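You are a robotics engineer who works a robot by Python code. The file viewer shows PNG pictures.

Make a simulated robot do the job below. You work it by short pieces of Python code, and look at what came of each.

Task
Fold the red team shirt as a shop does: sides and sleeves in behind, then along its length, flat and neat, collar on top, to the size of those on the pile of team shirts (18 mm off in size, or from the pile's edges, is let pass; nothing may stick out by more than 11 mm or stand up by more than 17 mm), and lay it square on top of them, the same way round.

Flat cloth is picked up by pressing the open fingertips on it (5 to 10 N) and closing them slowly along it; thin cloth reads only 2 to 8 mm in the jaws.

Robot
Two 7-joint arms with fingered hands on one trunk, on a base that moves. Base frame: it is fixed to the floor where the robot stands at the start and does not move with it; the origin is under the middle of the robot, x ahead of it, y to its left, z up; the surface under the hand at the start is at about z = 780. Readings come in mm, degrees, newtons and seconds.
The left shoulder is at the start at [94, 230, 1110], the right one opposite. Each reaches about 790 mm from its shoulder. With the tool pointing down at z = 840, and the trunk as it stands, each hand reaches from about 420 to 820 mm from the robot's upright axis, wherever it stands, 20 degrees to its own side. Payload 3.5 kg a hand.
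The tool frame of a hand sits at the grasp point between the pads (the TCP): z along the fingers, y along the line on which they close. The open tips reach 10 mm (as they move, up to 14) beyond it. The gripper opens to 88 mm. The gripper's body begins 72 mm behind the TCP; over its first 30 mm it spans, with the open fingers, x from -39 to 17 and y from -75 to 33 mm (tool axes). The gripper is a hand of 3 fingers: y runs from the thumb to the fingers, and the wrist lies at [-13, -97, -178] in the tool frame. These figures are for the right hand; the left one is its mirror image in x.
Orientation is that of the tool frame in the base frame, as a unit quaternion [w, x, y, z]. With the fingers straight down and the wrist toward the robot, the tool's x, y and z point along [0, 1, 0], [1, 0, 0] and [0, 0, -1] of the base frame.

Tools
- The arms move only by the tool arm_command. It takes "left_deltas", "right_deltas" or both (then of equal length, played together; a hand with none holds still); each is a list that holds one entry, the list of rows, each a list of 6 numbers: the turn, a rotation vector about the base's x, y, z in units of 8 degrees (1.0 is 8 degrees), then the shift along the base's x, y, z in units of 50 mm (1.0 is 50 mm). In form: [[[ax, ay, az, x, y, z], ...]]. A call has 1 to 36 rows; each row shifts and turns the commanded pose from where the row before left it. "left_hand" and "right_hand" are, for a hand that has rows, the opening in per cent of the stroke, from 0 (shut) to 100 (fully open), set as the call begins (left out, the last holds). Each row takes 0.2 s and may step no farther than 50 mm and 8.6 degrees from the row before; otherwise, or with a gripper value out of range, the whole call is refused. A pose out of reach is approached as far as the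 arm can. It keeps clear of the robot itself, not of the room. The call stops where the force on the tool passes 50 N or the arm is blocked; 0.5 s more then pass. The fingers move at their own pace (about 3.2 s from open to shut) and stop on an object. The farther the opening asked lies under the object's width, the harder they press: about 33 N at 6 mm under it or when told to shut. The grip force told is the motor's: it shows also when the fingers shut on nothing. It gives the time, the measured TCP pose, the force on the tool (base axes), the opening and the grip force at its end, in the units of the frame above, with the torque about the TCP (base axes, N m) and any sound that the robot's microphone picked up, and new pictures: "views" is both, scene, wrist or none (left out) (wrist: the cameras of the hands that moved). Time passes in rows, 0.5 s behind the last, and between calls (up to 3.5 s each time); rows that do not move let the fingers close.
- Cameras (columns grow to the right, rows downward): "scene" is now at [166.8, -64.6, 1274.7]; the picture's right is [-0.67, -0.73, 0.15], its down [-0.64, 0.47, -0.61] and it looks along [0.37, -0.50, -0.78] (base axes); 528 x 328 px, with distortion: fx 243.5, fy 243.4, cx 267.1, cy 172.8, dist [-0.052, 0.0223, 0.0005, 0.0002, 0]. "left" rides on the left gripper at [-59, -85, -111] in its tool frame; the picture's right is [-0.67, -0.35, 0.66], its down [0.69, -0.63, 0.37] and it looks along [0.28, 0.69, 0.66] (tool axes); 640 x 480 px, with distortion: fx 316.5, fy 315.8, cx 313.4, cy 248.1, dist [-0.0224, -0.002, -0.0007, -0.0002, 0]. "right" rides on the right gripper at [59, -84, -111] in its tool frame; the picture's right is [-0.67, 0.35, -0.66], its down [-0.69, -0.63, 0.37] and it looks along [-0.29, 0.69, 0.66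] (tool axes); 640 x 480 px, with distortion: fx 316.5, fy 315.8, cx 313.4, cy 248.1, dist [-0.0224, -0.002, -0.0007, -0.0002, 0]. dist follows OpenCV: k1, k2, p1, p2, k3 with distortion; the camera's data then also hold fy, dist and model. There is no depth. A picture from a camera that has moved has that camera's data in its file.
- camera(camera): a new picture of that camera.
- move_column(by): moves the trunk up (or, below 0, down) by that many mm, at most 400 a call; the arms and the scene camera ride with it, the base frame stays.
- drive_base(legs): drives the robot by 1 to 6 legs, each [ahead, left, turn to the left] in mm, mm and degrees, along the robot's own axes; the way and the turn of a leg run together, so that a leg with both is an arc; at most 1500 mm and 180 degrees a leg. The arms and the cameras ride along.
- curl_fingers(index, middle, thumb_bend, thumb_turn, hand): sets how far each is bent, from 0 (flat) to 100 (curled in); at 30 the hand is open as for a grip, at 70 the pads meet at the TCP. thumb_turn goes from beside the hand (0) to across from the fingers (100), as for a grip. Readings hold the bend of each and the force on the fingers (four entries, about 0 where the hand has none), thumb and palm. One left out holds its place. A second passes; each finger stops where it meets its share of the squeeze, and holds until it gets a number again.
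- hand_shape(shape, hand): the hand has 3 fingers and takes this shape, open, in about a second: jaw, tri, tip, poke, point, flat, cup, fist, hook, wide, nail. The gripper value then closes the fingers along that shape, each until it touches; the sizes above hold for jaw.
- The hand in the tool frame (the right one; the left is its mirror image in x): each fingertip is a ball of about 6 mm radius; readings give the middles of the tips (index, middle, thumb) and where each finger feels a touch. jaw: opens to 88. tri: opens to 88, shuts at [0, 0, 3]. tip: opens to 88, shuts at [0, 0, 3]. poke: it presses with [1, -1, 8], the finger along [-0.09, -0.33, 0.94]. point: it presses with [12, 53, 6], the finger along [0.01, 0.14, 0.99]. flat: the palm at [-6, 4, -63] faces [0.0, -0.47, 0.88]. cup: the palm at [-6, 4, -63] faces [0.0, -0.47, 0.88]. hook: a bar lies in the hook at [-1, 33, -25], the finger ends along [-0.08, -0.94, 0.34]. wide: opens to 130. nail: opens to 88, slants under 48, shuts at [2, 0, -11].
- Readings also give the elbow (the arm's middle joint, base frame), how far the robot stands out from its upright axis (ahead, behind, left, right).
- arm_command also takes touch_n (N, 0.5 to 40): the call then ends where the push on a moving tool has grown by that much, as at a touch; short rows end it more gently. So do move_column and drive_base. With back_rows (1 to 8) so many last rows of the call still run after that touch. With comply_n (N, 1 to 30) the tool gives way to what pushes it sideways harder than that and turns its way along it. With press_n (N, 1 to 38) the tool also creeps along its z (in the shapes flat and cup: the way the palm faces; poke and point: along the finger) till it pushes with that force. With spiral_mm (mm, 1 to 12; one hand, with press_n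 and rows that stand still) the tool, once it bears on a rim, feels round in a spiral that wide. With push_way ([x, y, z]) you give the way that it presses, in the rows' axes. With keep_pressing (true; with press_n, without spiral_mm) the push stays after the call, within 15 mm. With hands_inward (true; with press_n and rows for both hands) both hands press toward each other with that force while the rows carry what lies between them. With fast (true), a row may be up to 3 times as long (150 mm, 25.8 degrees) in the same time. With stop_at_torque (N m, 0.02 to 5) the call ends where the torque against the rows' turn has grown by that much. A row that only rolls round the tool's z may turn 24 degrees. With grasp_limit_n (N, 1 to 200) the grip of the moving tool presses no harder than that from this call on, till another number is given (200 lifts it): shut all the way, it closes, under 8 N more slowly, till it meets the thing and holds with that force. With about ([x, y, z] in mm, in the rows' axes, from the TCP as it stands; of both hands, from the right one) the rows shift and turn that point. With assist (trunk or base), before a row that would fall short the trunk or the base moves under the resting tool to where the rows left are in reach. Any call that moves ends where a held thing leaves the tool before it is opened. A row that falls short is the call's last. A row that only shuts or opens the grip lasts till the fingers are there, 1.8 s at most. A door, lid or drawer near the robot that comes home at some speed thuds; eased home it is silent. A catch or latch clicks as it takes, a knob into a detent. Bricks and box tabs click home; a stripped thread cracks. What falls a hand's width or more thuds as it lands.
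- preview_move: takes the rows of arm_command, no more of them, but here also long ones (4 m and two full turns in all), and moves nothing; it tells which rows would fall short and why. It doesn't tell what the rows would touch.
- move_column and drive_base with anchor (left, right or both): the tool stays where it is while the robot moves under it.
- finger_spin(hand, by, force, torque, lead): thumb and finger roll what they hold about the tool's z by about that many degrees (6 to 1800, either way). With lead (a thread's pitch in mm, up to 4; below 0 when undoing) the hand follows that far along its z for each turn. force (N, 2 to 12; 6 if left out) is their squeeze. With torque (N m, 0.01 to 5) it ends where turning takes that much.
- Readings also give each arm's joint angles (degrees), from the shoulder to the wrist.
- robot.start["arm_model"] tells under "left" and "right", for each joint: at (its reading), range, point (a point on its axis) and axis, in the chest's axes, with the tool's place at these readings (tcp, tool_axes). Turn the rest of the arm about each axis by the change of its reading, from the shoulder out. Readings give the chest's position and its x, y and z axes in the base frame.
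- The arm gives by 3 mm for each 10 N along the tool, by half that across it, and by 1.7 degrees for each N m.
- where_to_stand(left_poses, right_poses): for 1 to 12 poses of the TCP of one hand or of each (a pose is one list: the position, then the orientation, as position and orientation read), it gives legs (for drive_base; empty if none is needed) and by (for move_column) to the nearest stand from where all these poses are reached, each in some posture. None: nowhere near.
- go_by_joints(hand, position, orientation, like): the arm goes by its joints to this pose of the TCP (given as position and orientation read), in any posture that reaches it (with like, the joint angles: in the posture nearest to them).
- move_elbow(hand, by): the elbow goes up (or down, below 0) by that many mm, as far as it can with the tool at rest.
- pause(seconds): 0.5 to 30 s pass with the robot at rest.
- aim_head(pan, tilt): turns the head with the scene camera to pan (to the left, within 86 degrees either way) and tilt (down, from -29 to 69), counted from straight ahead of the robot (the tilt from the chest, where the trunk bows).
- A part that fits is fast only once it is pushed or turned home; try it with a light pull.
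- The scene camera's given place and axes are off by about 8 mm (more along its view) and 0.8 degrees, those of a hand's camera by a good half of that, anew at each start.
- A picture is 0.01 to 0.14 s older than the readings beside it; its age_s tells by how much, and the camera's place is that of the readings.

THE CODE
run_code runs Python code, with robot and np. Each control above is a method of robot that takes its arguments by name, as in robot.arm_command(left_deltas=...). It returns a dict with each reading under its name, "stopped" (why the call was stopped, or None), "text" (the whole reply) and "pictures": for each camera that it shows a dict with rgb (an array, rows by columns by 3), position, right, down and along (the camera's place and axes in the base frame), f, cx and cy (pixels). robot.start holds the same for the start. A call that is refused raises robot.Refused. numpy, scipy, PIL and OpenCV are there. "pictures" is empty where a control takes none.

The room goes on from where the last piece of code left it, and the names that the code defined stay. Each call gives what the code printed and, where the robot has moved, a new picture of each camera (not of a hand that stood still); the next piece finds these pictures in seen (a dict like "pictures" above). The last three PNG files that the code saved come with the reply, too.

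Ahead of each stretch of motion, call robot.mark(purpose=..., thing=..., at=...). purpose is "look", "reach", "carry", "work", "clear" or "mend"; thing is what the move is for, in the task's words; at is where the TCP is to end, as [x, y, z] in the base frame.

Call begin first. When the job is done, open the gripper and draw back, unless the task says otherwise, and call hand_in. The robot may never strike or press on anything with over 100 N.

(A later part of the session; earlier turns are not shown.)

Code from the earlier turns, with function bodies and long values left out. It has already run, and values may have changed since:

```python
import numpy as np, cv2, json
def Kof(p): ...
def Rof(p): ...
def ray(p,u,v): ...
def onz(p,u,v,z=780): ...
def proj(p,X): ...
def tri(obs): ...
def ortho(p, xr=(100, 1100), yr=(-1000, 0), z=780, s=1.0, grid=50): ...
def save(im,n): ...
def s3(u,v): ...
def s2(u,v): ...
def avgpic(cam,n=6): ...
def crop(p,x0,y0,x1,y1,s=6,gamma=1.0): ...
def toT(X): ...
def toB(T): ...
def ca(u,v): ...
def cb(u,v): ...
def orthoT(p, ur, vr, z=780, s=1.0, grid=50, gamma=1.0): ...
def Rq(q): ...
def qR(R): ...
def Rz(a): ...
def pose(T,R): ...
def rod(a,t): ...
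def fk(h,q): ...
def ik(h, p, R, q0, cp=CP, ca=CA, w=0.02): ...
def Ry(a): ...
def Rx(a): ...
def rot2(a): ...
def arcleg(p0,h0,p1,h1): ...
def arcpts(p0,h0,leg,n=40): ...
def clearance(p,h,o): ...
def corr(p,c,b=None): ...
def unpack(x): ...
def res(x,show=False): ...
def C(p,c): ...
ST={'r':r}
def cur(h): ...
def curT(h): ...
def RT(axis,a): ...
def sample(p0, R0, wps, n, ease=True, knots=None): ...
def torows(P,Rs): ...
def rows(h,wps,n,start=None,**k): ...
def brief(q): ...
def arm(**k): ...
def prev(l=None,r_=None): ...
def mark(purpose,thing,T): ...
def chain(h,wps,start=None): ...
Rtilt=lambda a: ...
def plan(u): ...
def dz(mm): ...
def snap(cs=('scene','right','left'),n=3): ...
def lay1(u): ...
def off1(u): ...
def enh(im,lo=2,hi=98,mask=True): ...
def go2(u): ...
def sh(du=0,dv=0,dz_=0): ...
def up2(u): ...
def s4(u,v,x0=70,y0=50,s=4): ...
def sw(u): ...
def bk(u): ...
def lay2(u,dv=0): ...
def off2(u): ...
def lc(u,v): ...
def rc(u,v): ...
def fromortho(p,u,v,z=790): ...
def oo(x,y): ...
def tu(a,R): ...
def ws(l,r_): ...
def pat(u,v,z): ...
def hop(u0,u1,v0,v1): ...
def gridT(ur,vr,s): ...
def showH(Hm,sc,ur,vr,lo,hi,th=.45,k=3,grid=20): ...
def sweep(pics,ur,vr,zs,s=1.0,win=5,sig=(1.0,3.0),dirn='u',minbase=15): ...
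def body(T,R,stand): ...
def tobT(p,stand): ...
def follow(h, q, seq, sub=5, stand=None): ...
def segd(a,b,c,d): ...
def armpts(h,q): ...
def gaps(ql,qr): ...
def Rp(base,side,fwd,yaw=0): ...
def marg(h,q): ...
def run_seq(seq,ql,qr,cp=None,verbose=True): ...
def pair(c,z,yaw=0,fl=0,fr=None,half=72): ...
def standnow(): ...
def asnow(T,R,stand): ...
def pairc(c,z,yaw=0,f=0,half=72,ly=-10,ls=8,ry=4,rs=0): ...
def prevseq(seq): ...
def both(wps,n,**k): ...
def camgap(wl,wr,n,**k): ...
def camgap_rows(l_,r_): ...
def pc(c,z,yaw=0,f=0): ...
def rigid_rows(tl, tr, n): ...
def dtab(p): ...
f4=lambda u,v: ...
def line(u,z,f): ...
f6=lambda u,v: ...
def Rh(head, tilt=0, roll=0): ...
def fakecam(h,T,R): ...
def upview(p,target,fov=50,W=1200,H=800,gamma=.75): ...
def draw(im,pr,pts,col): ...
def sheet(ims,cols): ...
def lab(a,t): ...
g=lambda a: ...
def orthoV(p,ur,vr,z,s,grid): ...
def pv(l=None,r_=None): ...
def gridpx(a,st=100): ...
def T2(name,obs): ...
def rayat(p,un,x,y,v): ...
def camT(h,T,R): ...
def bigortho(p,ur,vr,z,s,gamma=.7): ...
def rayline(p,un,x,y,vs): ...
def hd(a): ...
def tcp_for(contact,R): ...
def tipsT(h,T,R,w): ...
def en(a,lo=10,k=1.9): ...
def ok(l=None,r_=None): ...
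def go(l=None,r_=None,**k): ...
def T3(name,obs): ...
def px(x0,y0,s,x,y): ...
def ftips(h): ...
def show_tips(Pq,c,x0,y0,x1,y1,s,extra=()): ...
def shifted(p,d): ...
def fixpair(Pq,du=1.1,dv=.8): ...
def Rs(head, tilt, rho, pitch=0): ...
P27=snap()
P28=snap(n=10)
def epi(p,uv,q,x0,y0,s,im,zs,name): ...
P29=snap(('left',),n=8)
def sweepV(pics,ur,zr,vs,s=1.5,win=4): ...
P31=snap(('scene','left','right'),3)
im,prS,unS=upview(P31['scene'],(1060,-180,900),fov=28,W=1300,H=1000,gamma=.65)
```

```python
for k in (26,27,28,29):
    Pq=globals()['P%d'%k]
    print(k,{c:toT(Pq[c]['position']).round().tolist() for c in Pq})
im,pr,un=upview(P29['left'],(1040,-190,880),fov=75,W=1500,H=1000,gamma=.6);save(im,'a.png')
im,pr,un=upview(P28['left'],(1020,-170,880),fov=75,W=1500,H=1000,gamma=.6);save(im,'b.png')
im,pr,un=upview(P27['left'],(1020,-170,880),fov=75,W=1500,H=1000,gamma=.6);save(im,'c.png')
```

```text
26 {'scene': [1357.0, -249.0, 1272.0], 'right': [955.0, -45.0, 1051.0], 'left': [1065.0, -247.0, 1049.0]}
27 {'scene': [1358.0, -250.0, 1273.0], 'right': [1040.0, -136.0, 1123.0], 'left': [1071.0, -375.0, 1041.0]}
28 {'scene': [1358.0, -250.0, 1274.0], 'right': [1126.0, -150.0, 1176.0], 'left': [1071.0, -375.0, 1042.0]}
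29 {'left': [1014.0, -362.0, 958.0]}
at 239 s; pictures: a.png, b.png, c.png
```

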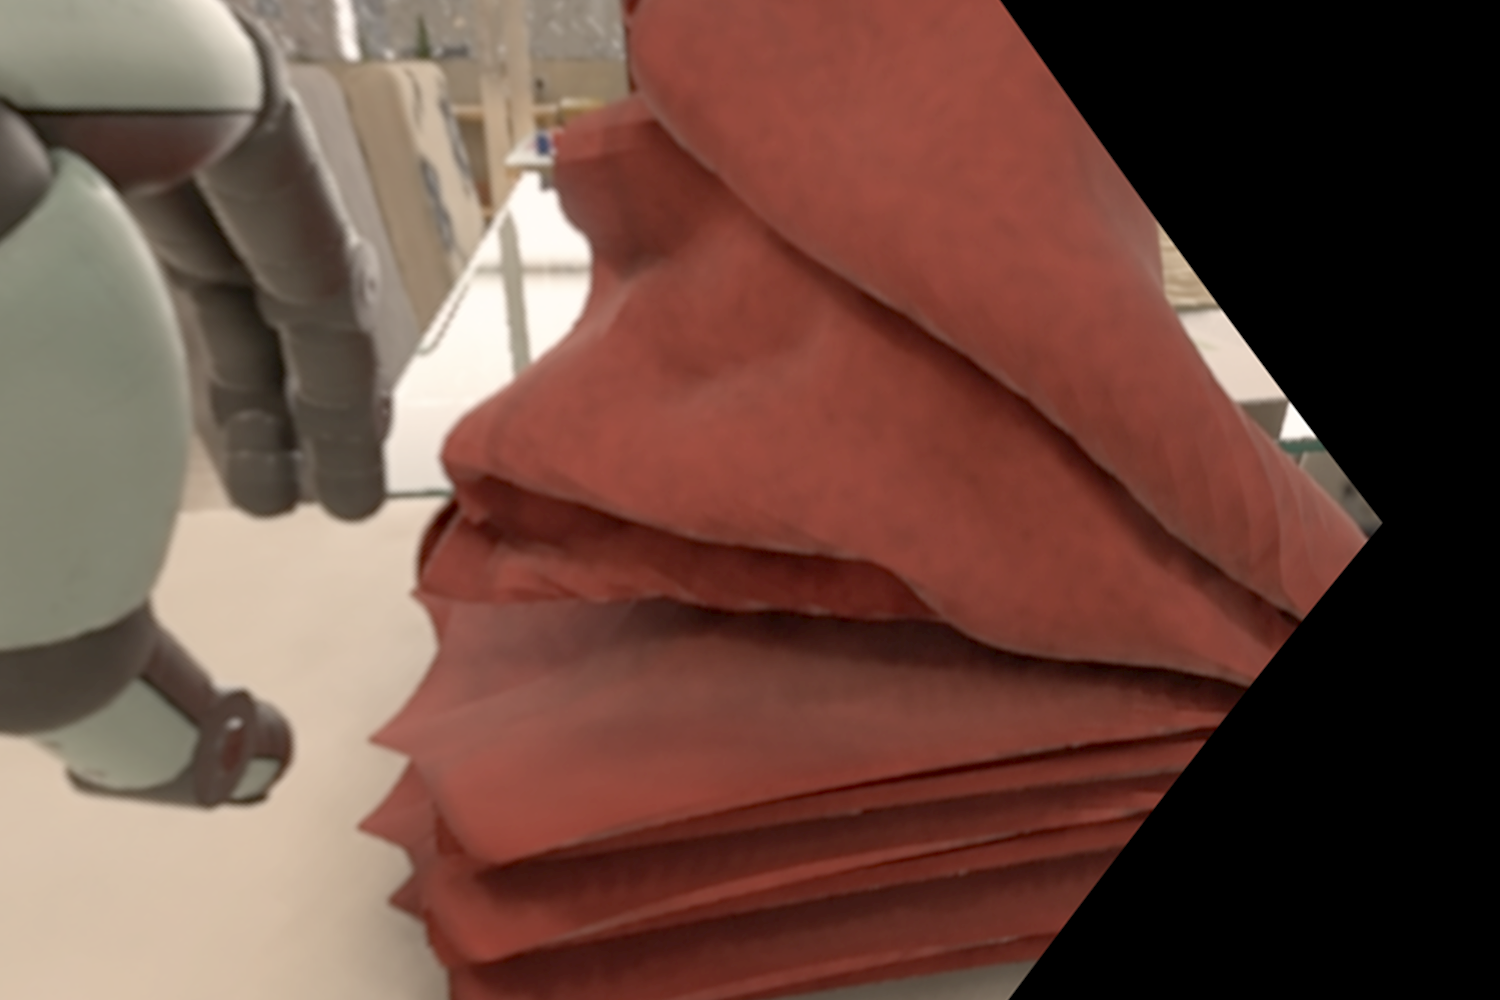

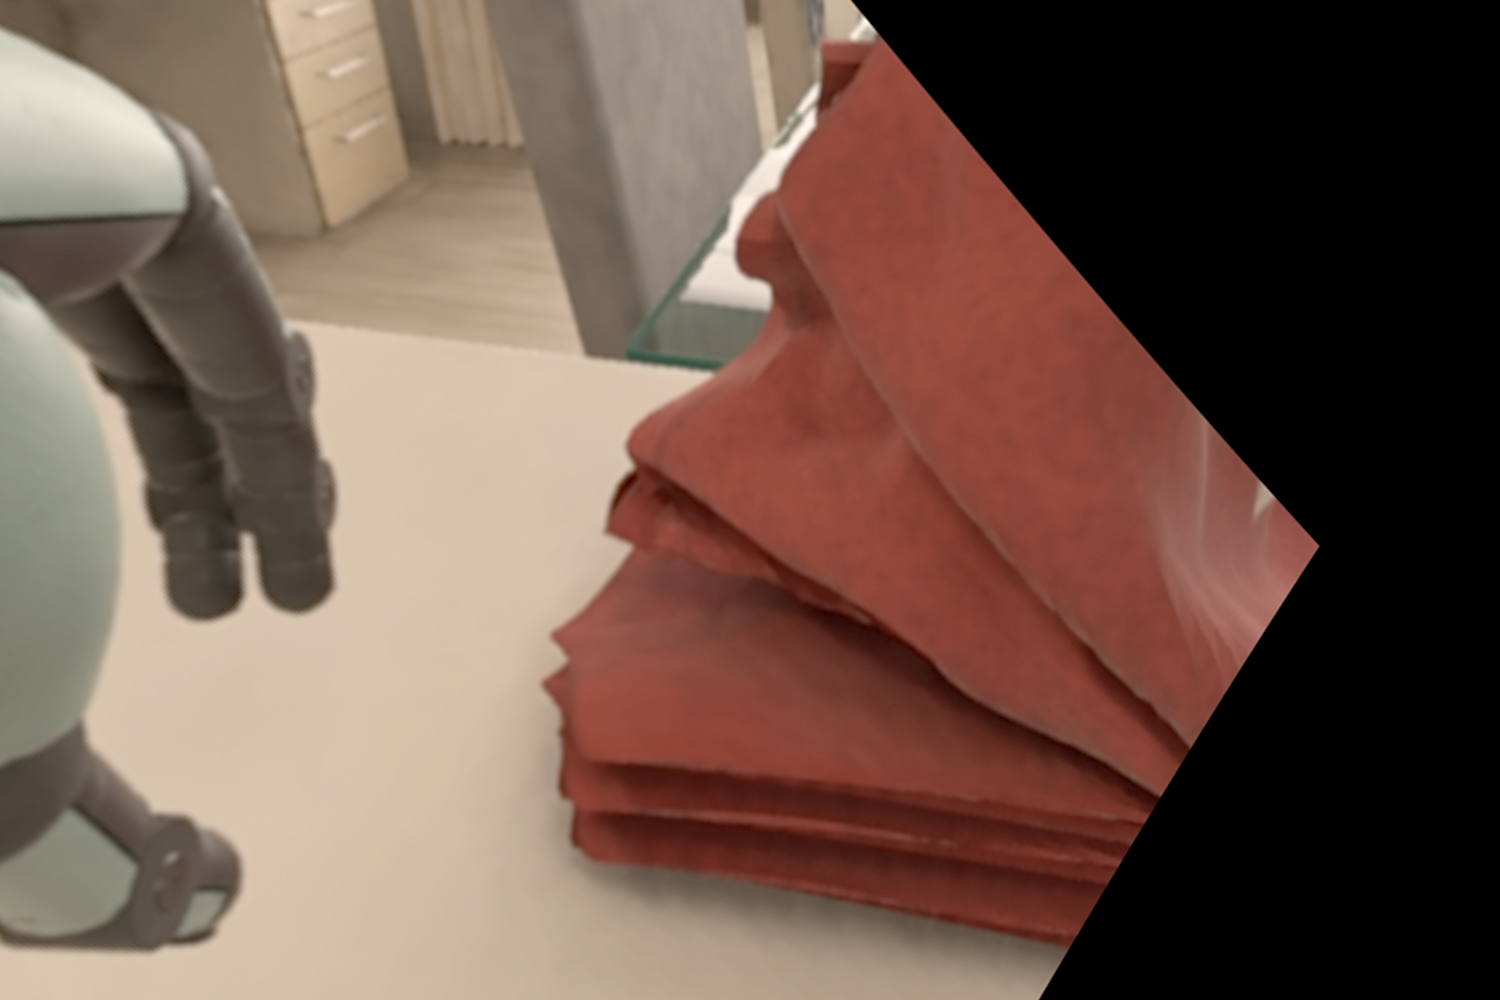

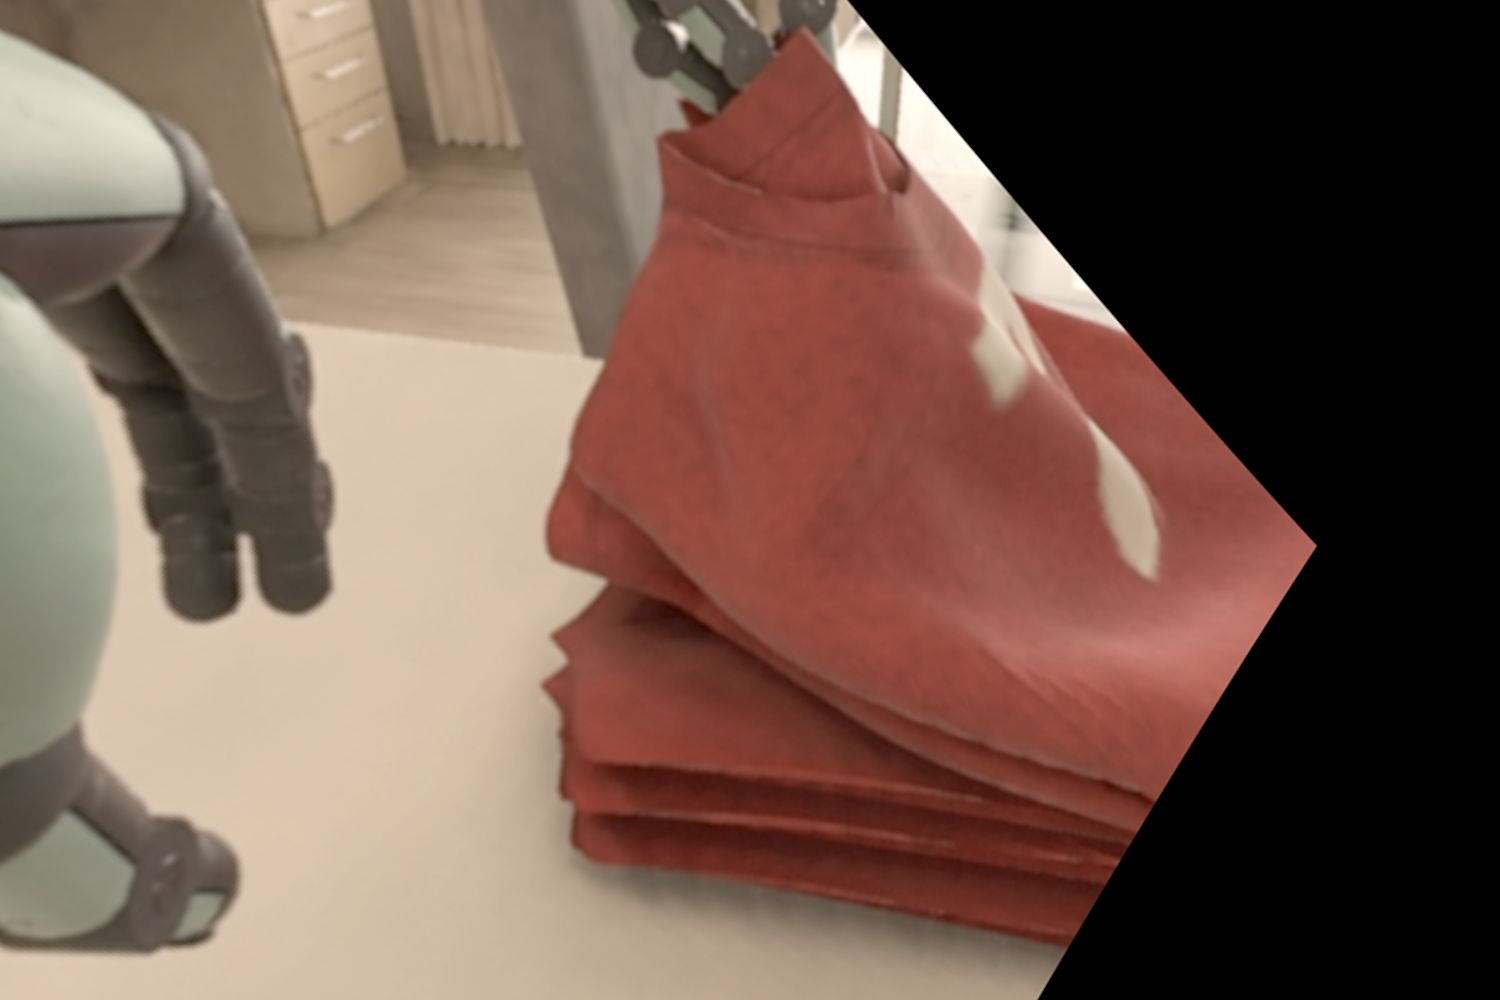

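```python
ims=[]
for k in range(0,27):
    Pq=globals().get('P%d'%k)
    if Pq is None: continue
    for c in ('left','right'):
        if c in Pq: ims.append(lab(cv2.resize(Pq[c]['rgb'],(320,240)),'%d%s'%(k,c[0])))
print(len(ims))
save(sheet(ims[:24],6),'a.png');save(sheet(ims[24:],6),'b.png')
a=crop(P31['left'],290,20,440,330,s=5,gamma=.5);save(en(a,30,1.8),'c.png')
```

```text
54
at 239 s; pictures: a.png, b.png, c.png
```

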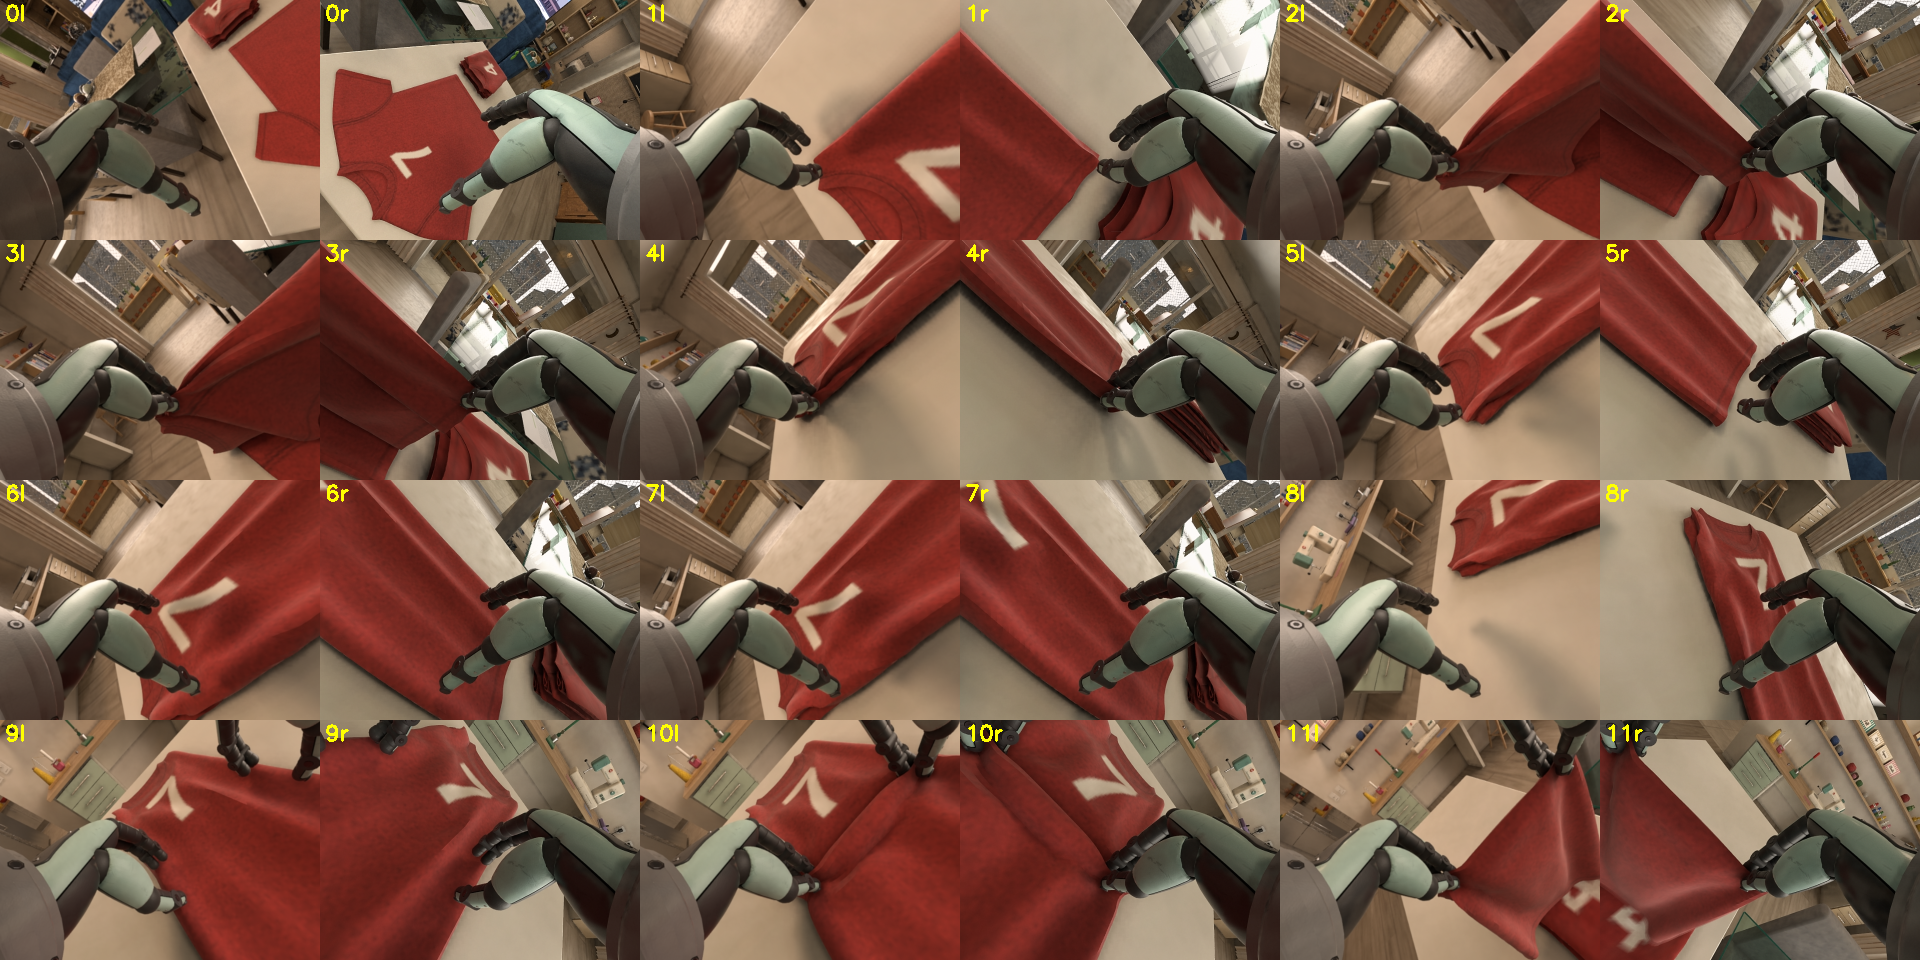

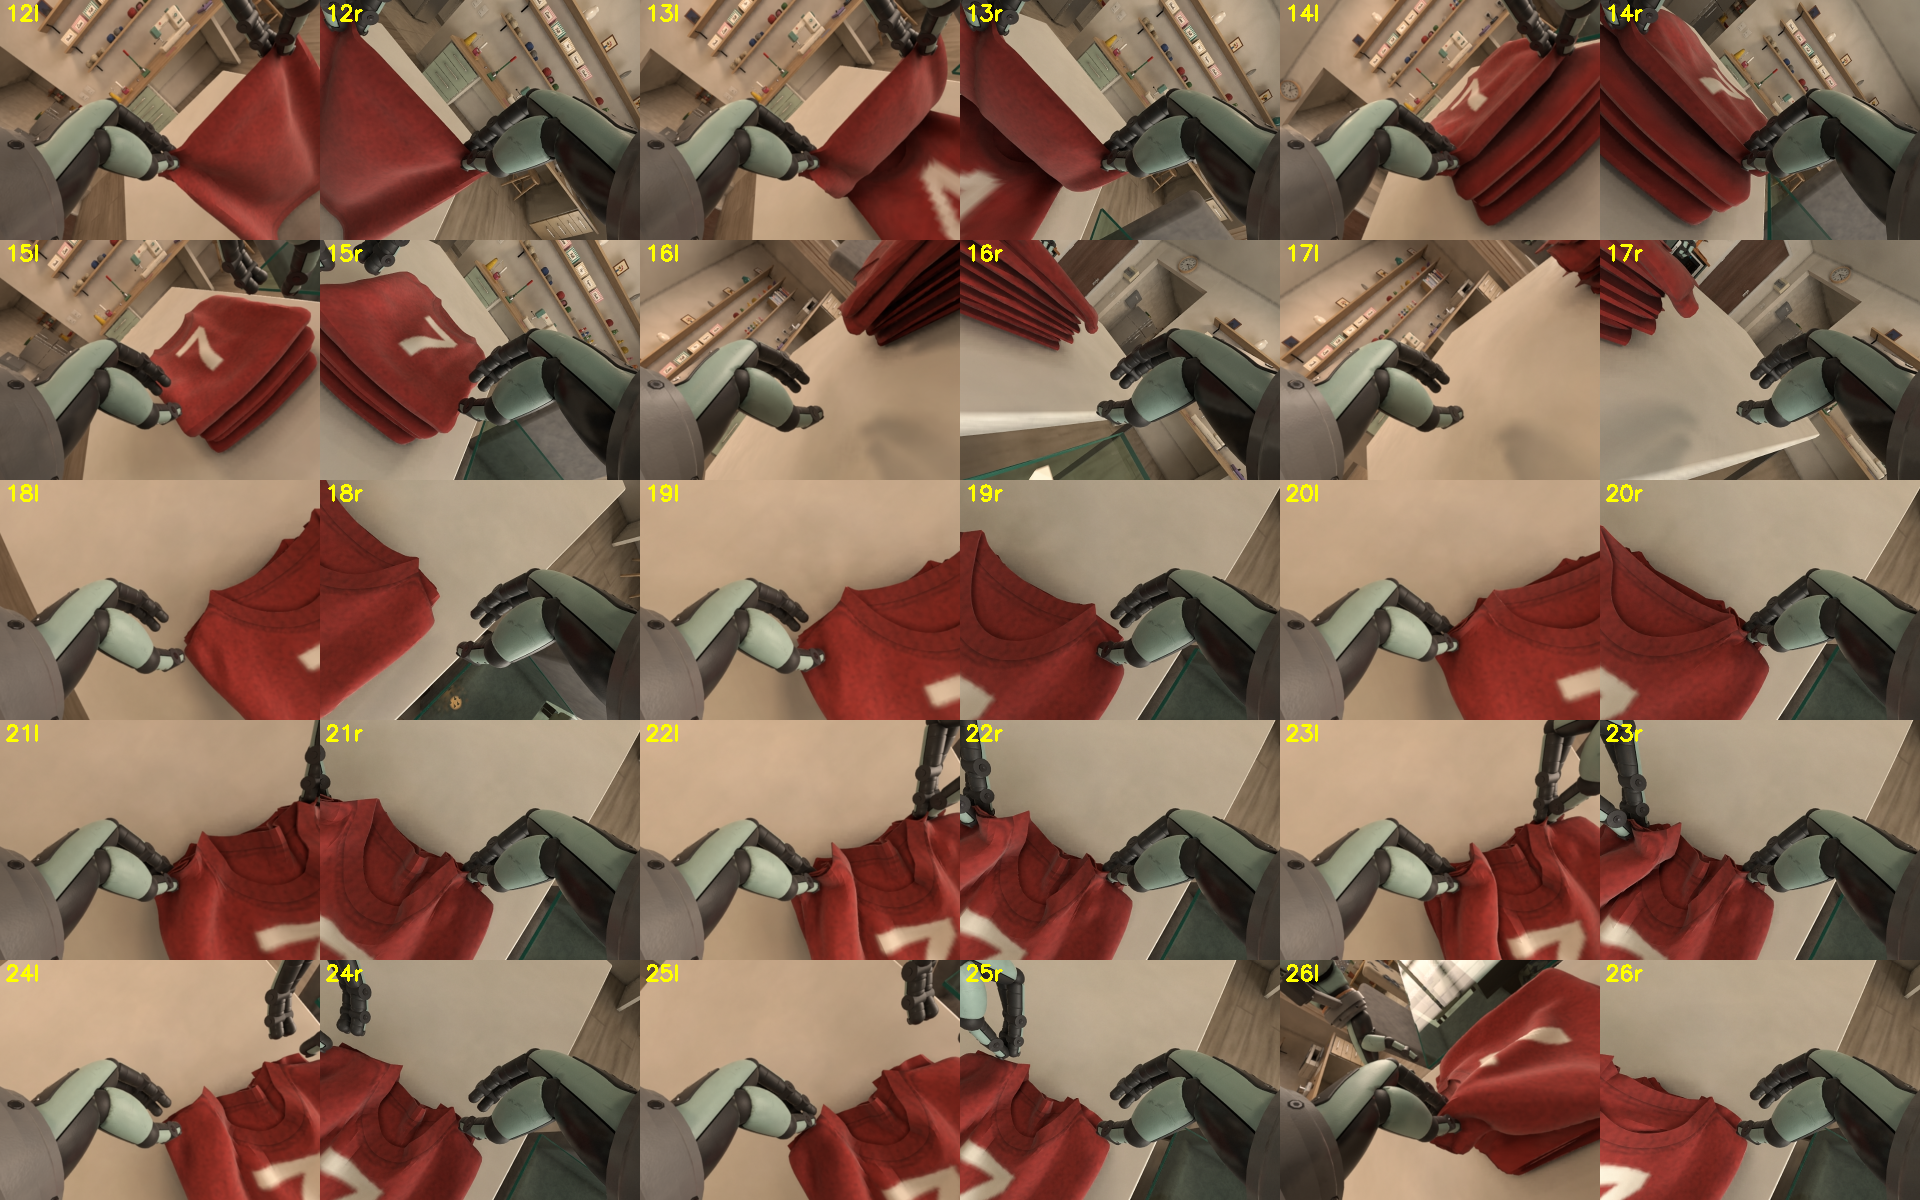

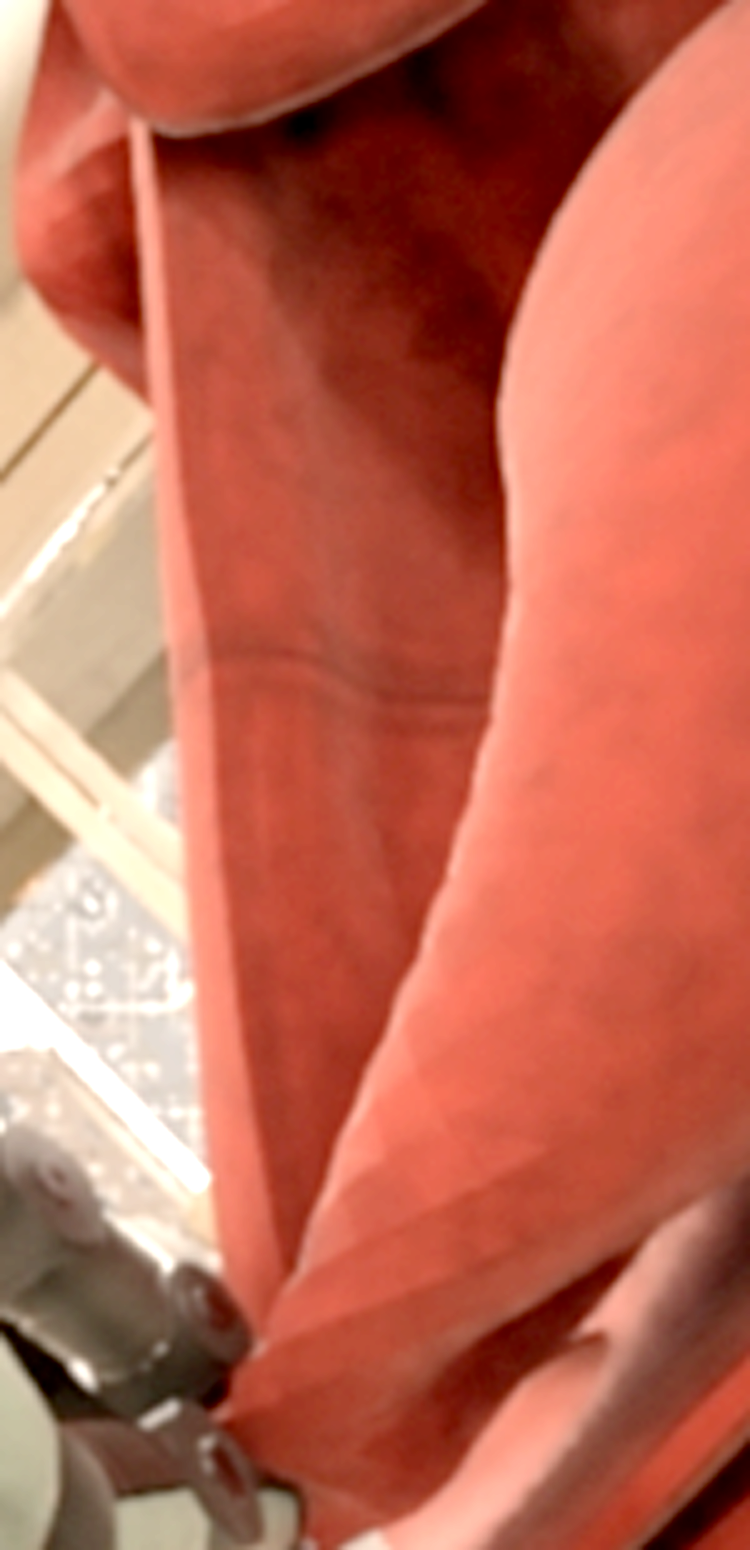

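```python
print(ST['r']['text'][:1500])
RL=cur('left')[1]
T=np.array([973,-216,858.])
l=rows('left',[(T,RL)],7)
mark('mend','hem corner of the red team shirt',T)
q=go(l,None,grasp_limit_n=2)
P32=snap()
im,prL,unL=upview(P32['left'],(1040,-200,890),fov=75,W=1500,H=1000,gamma=.6);save(im,'a.png')
im,prR,unR=upview(P32['right'],(1010,-190,880),fov=36,W=1400,H=1000,gamma=.65);save(im,'b.png')
```

```text
time: 238.9
left_position: [900.3, -460.0, 863.9]
left_orientation: [0.07, 0.153, 0.894, 0.416]
left_contact_force: [1.5, 3.5, 1.4]
left_torque: [-0.24, 0.09, -0.12]
left_width: 0.0
left_grasp_force: 33.3
left_shape: jaw
left_bend: [71.0, 72.0, 70.0, 100.0]
left_finger forces: [0.0, 0.0, 0.0, 0.0, 0.0, 0.0]
left_fingertips: [[-6.9, 0.4, 3.4], [9.6, -0.5, 3.1], [0.5, -6.4, 2.7]]
left_joint angles: [56.1, 18.4, -20.8, 63.2, 136.1, -77.2, -58.3]
left_elbow: [1040.0, -836.0, 892.0]
right_position: [1079.1, -413.1, 1064.5]
right_orientation: [-0.019, -0.61, 0.779, -0.147]
right_contact_force: [0.4, 0.5, 0.1]
right_torque: [-0.27, 0.01, 0.0]
right_width: 0.0
right_grasp_force: 32.8
right_shape: jaw
right_bend: [71.0, 72.0, 70.0, 100.0]
right_finger forces: [0.0, 0.0, 0.1, 0.0, 0.1, 0.0]
right_fingertips: [[6.3, 0.0, 2.7], [-10.0, 0.2, 2.8], [-1.1, -6.3, 2.5]]
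right_joint angles: [100.6, 76.8, -52.5, 127.1, 127.8, -101.4, 106.9]
right_elbow: [1318.0, -156.0, 1181.0]
right joints allow a turn about the tool's z of: [70.0, -90.0]
trunk travel left (down, up): [-169.0, 286.0]
robot x, y, heading: [1437.3, -682.0, 160.6]
stands out: [650.0, 260.0, 350.0, 520.0]
chest position: [1398.3, -667.3, 1088.2]
chest axes: [[-0.9205, 0.3248, -0.2174], [-0.3328, -0.943, 0.0006], [-0.2048, 0.0729, 0.9761]]
head pan, tilt: [-8.0, 38.1]
t 241.2 stopped None {"left joints allow a turn about the tool's z of": [30.0, -50.0]}
left T [ 972.4 -216.2  858.4] zT [ 0.05  0.76 -0.64] yT [0.05 0.64 0.76] F_T [2.2 1.6 1.6] w 0.0 g 1.9 ff [0.1, 0.0, 0.0, 0.0, 0.0, 0.0] q [ 59.  18. -20.  56. 139. -81. -61.]
right T [1149.5 -115.9 1064.2] zT [ 0.21 -0.2  -0.96] yT [-0.98 -0.04 -0.21] F_T [-0.1  0.4 -0.3] w 0.0 g 32.9 ff [0.0, 0.0, 0.0, 0.1, 0.0, 0.1] q [ 101.   77.  -52.  127.  128. -101.  107.]
at 242 s; pictures: scene, left, a.png, b.png
```

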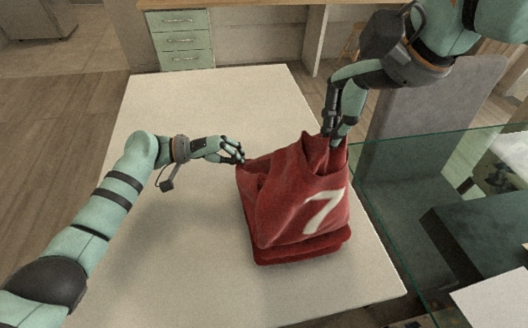

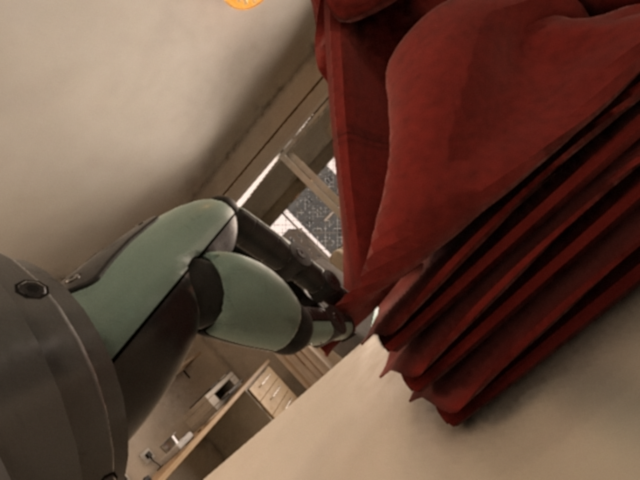

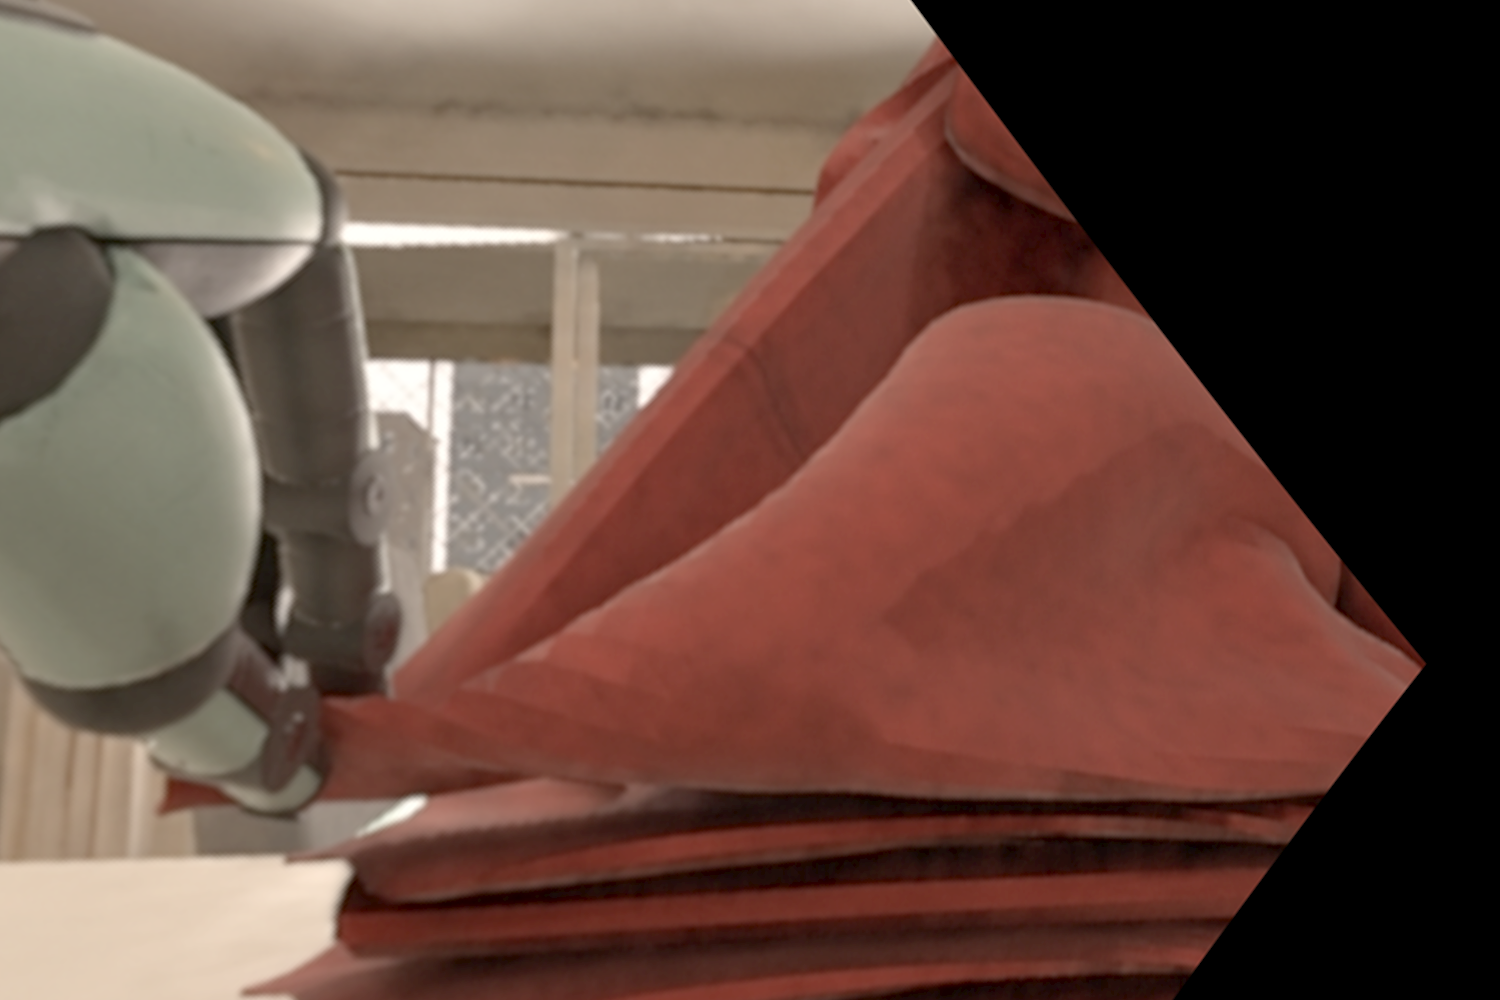

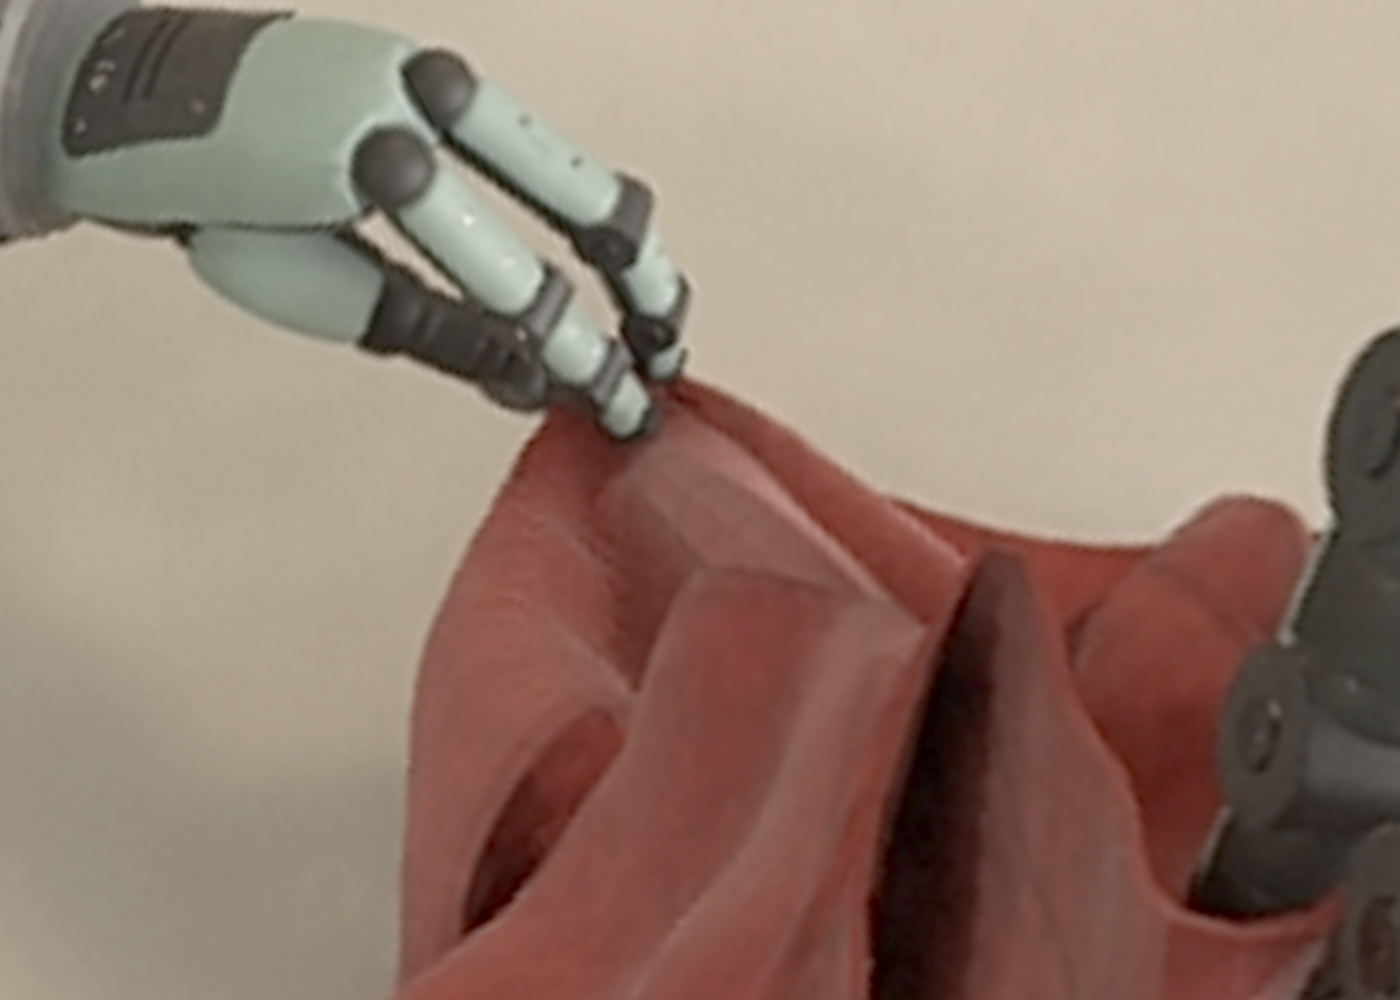

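```python
def hp(im,s1=2.5,s2=14,k=14):
    g=np.log(im[...,0].astype(np.float32)+8)
    d=cv2.GaussianBlur(g,(0,0),s1)-cv2.GaussianBlur(g,(0,0),s2)
    return np.clip(128+d*k*128,0,255).astype(np.uint8)
PL=snap(('left','right'),12)
im,pr,un=upview(P29['left'],(1020,-190,895),fov=50,W=1400,H=1000,gamma=1);save(hp(im),'a.png')
im,pr,un=upview(PL['left'],(1040,-200,890),fov=75,W=1500,H=1000,gamma=1);save(hp(im,2,10),'b.png')
im,pr,un=upview(PL['right'],(1010,-190,880),fov=30,W=1400,H=1000,gamma=1);save(hp(im,4,24,7),'c.png')
```

```text
at 242 s; pictures: a.png, b.png, c.png
```

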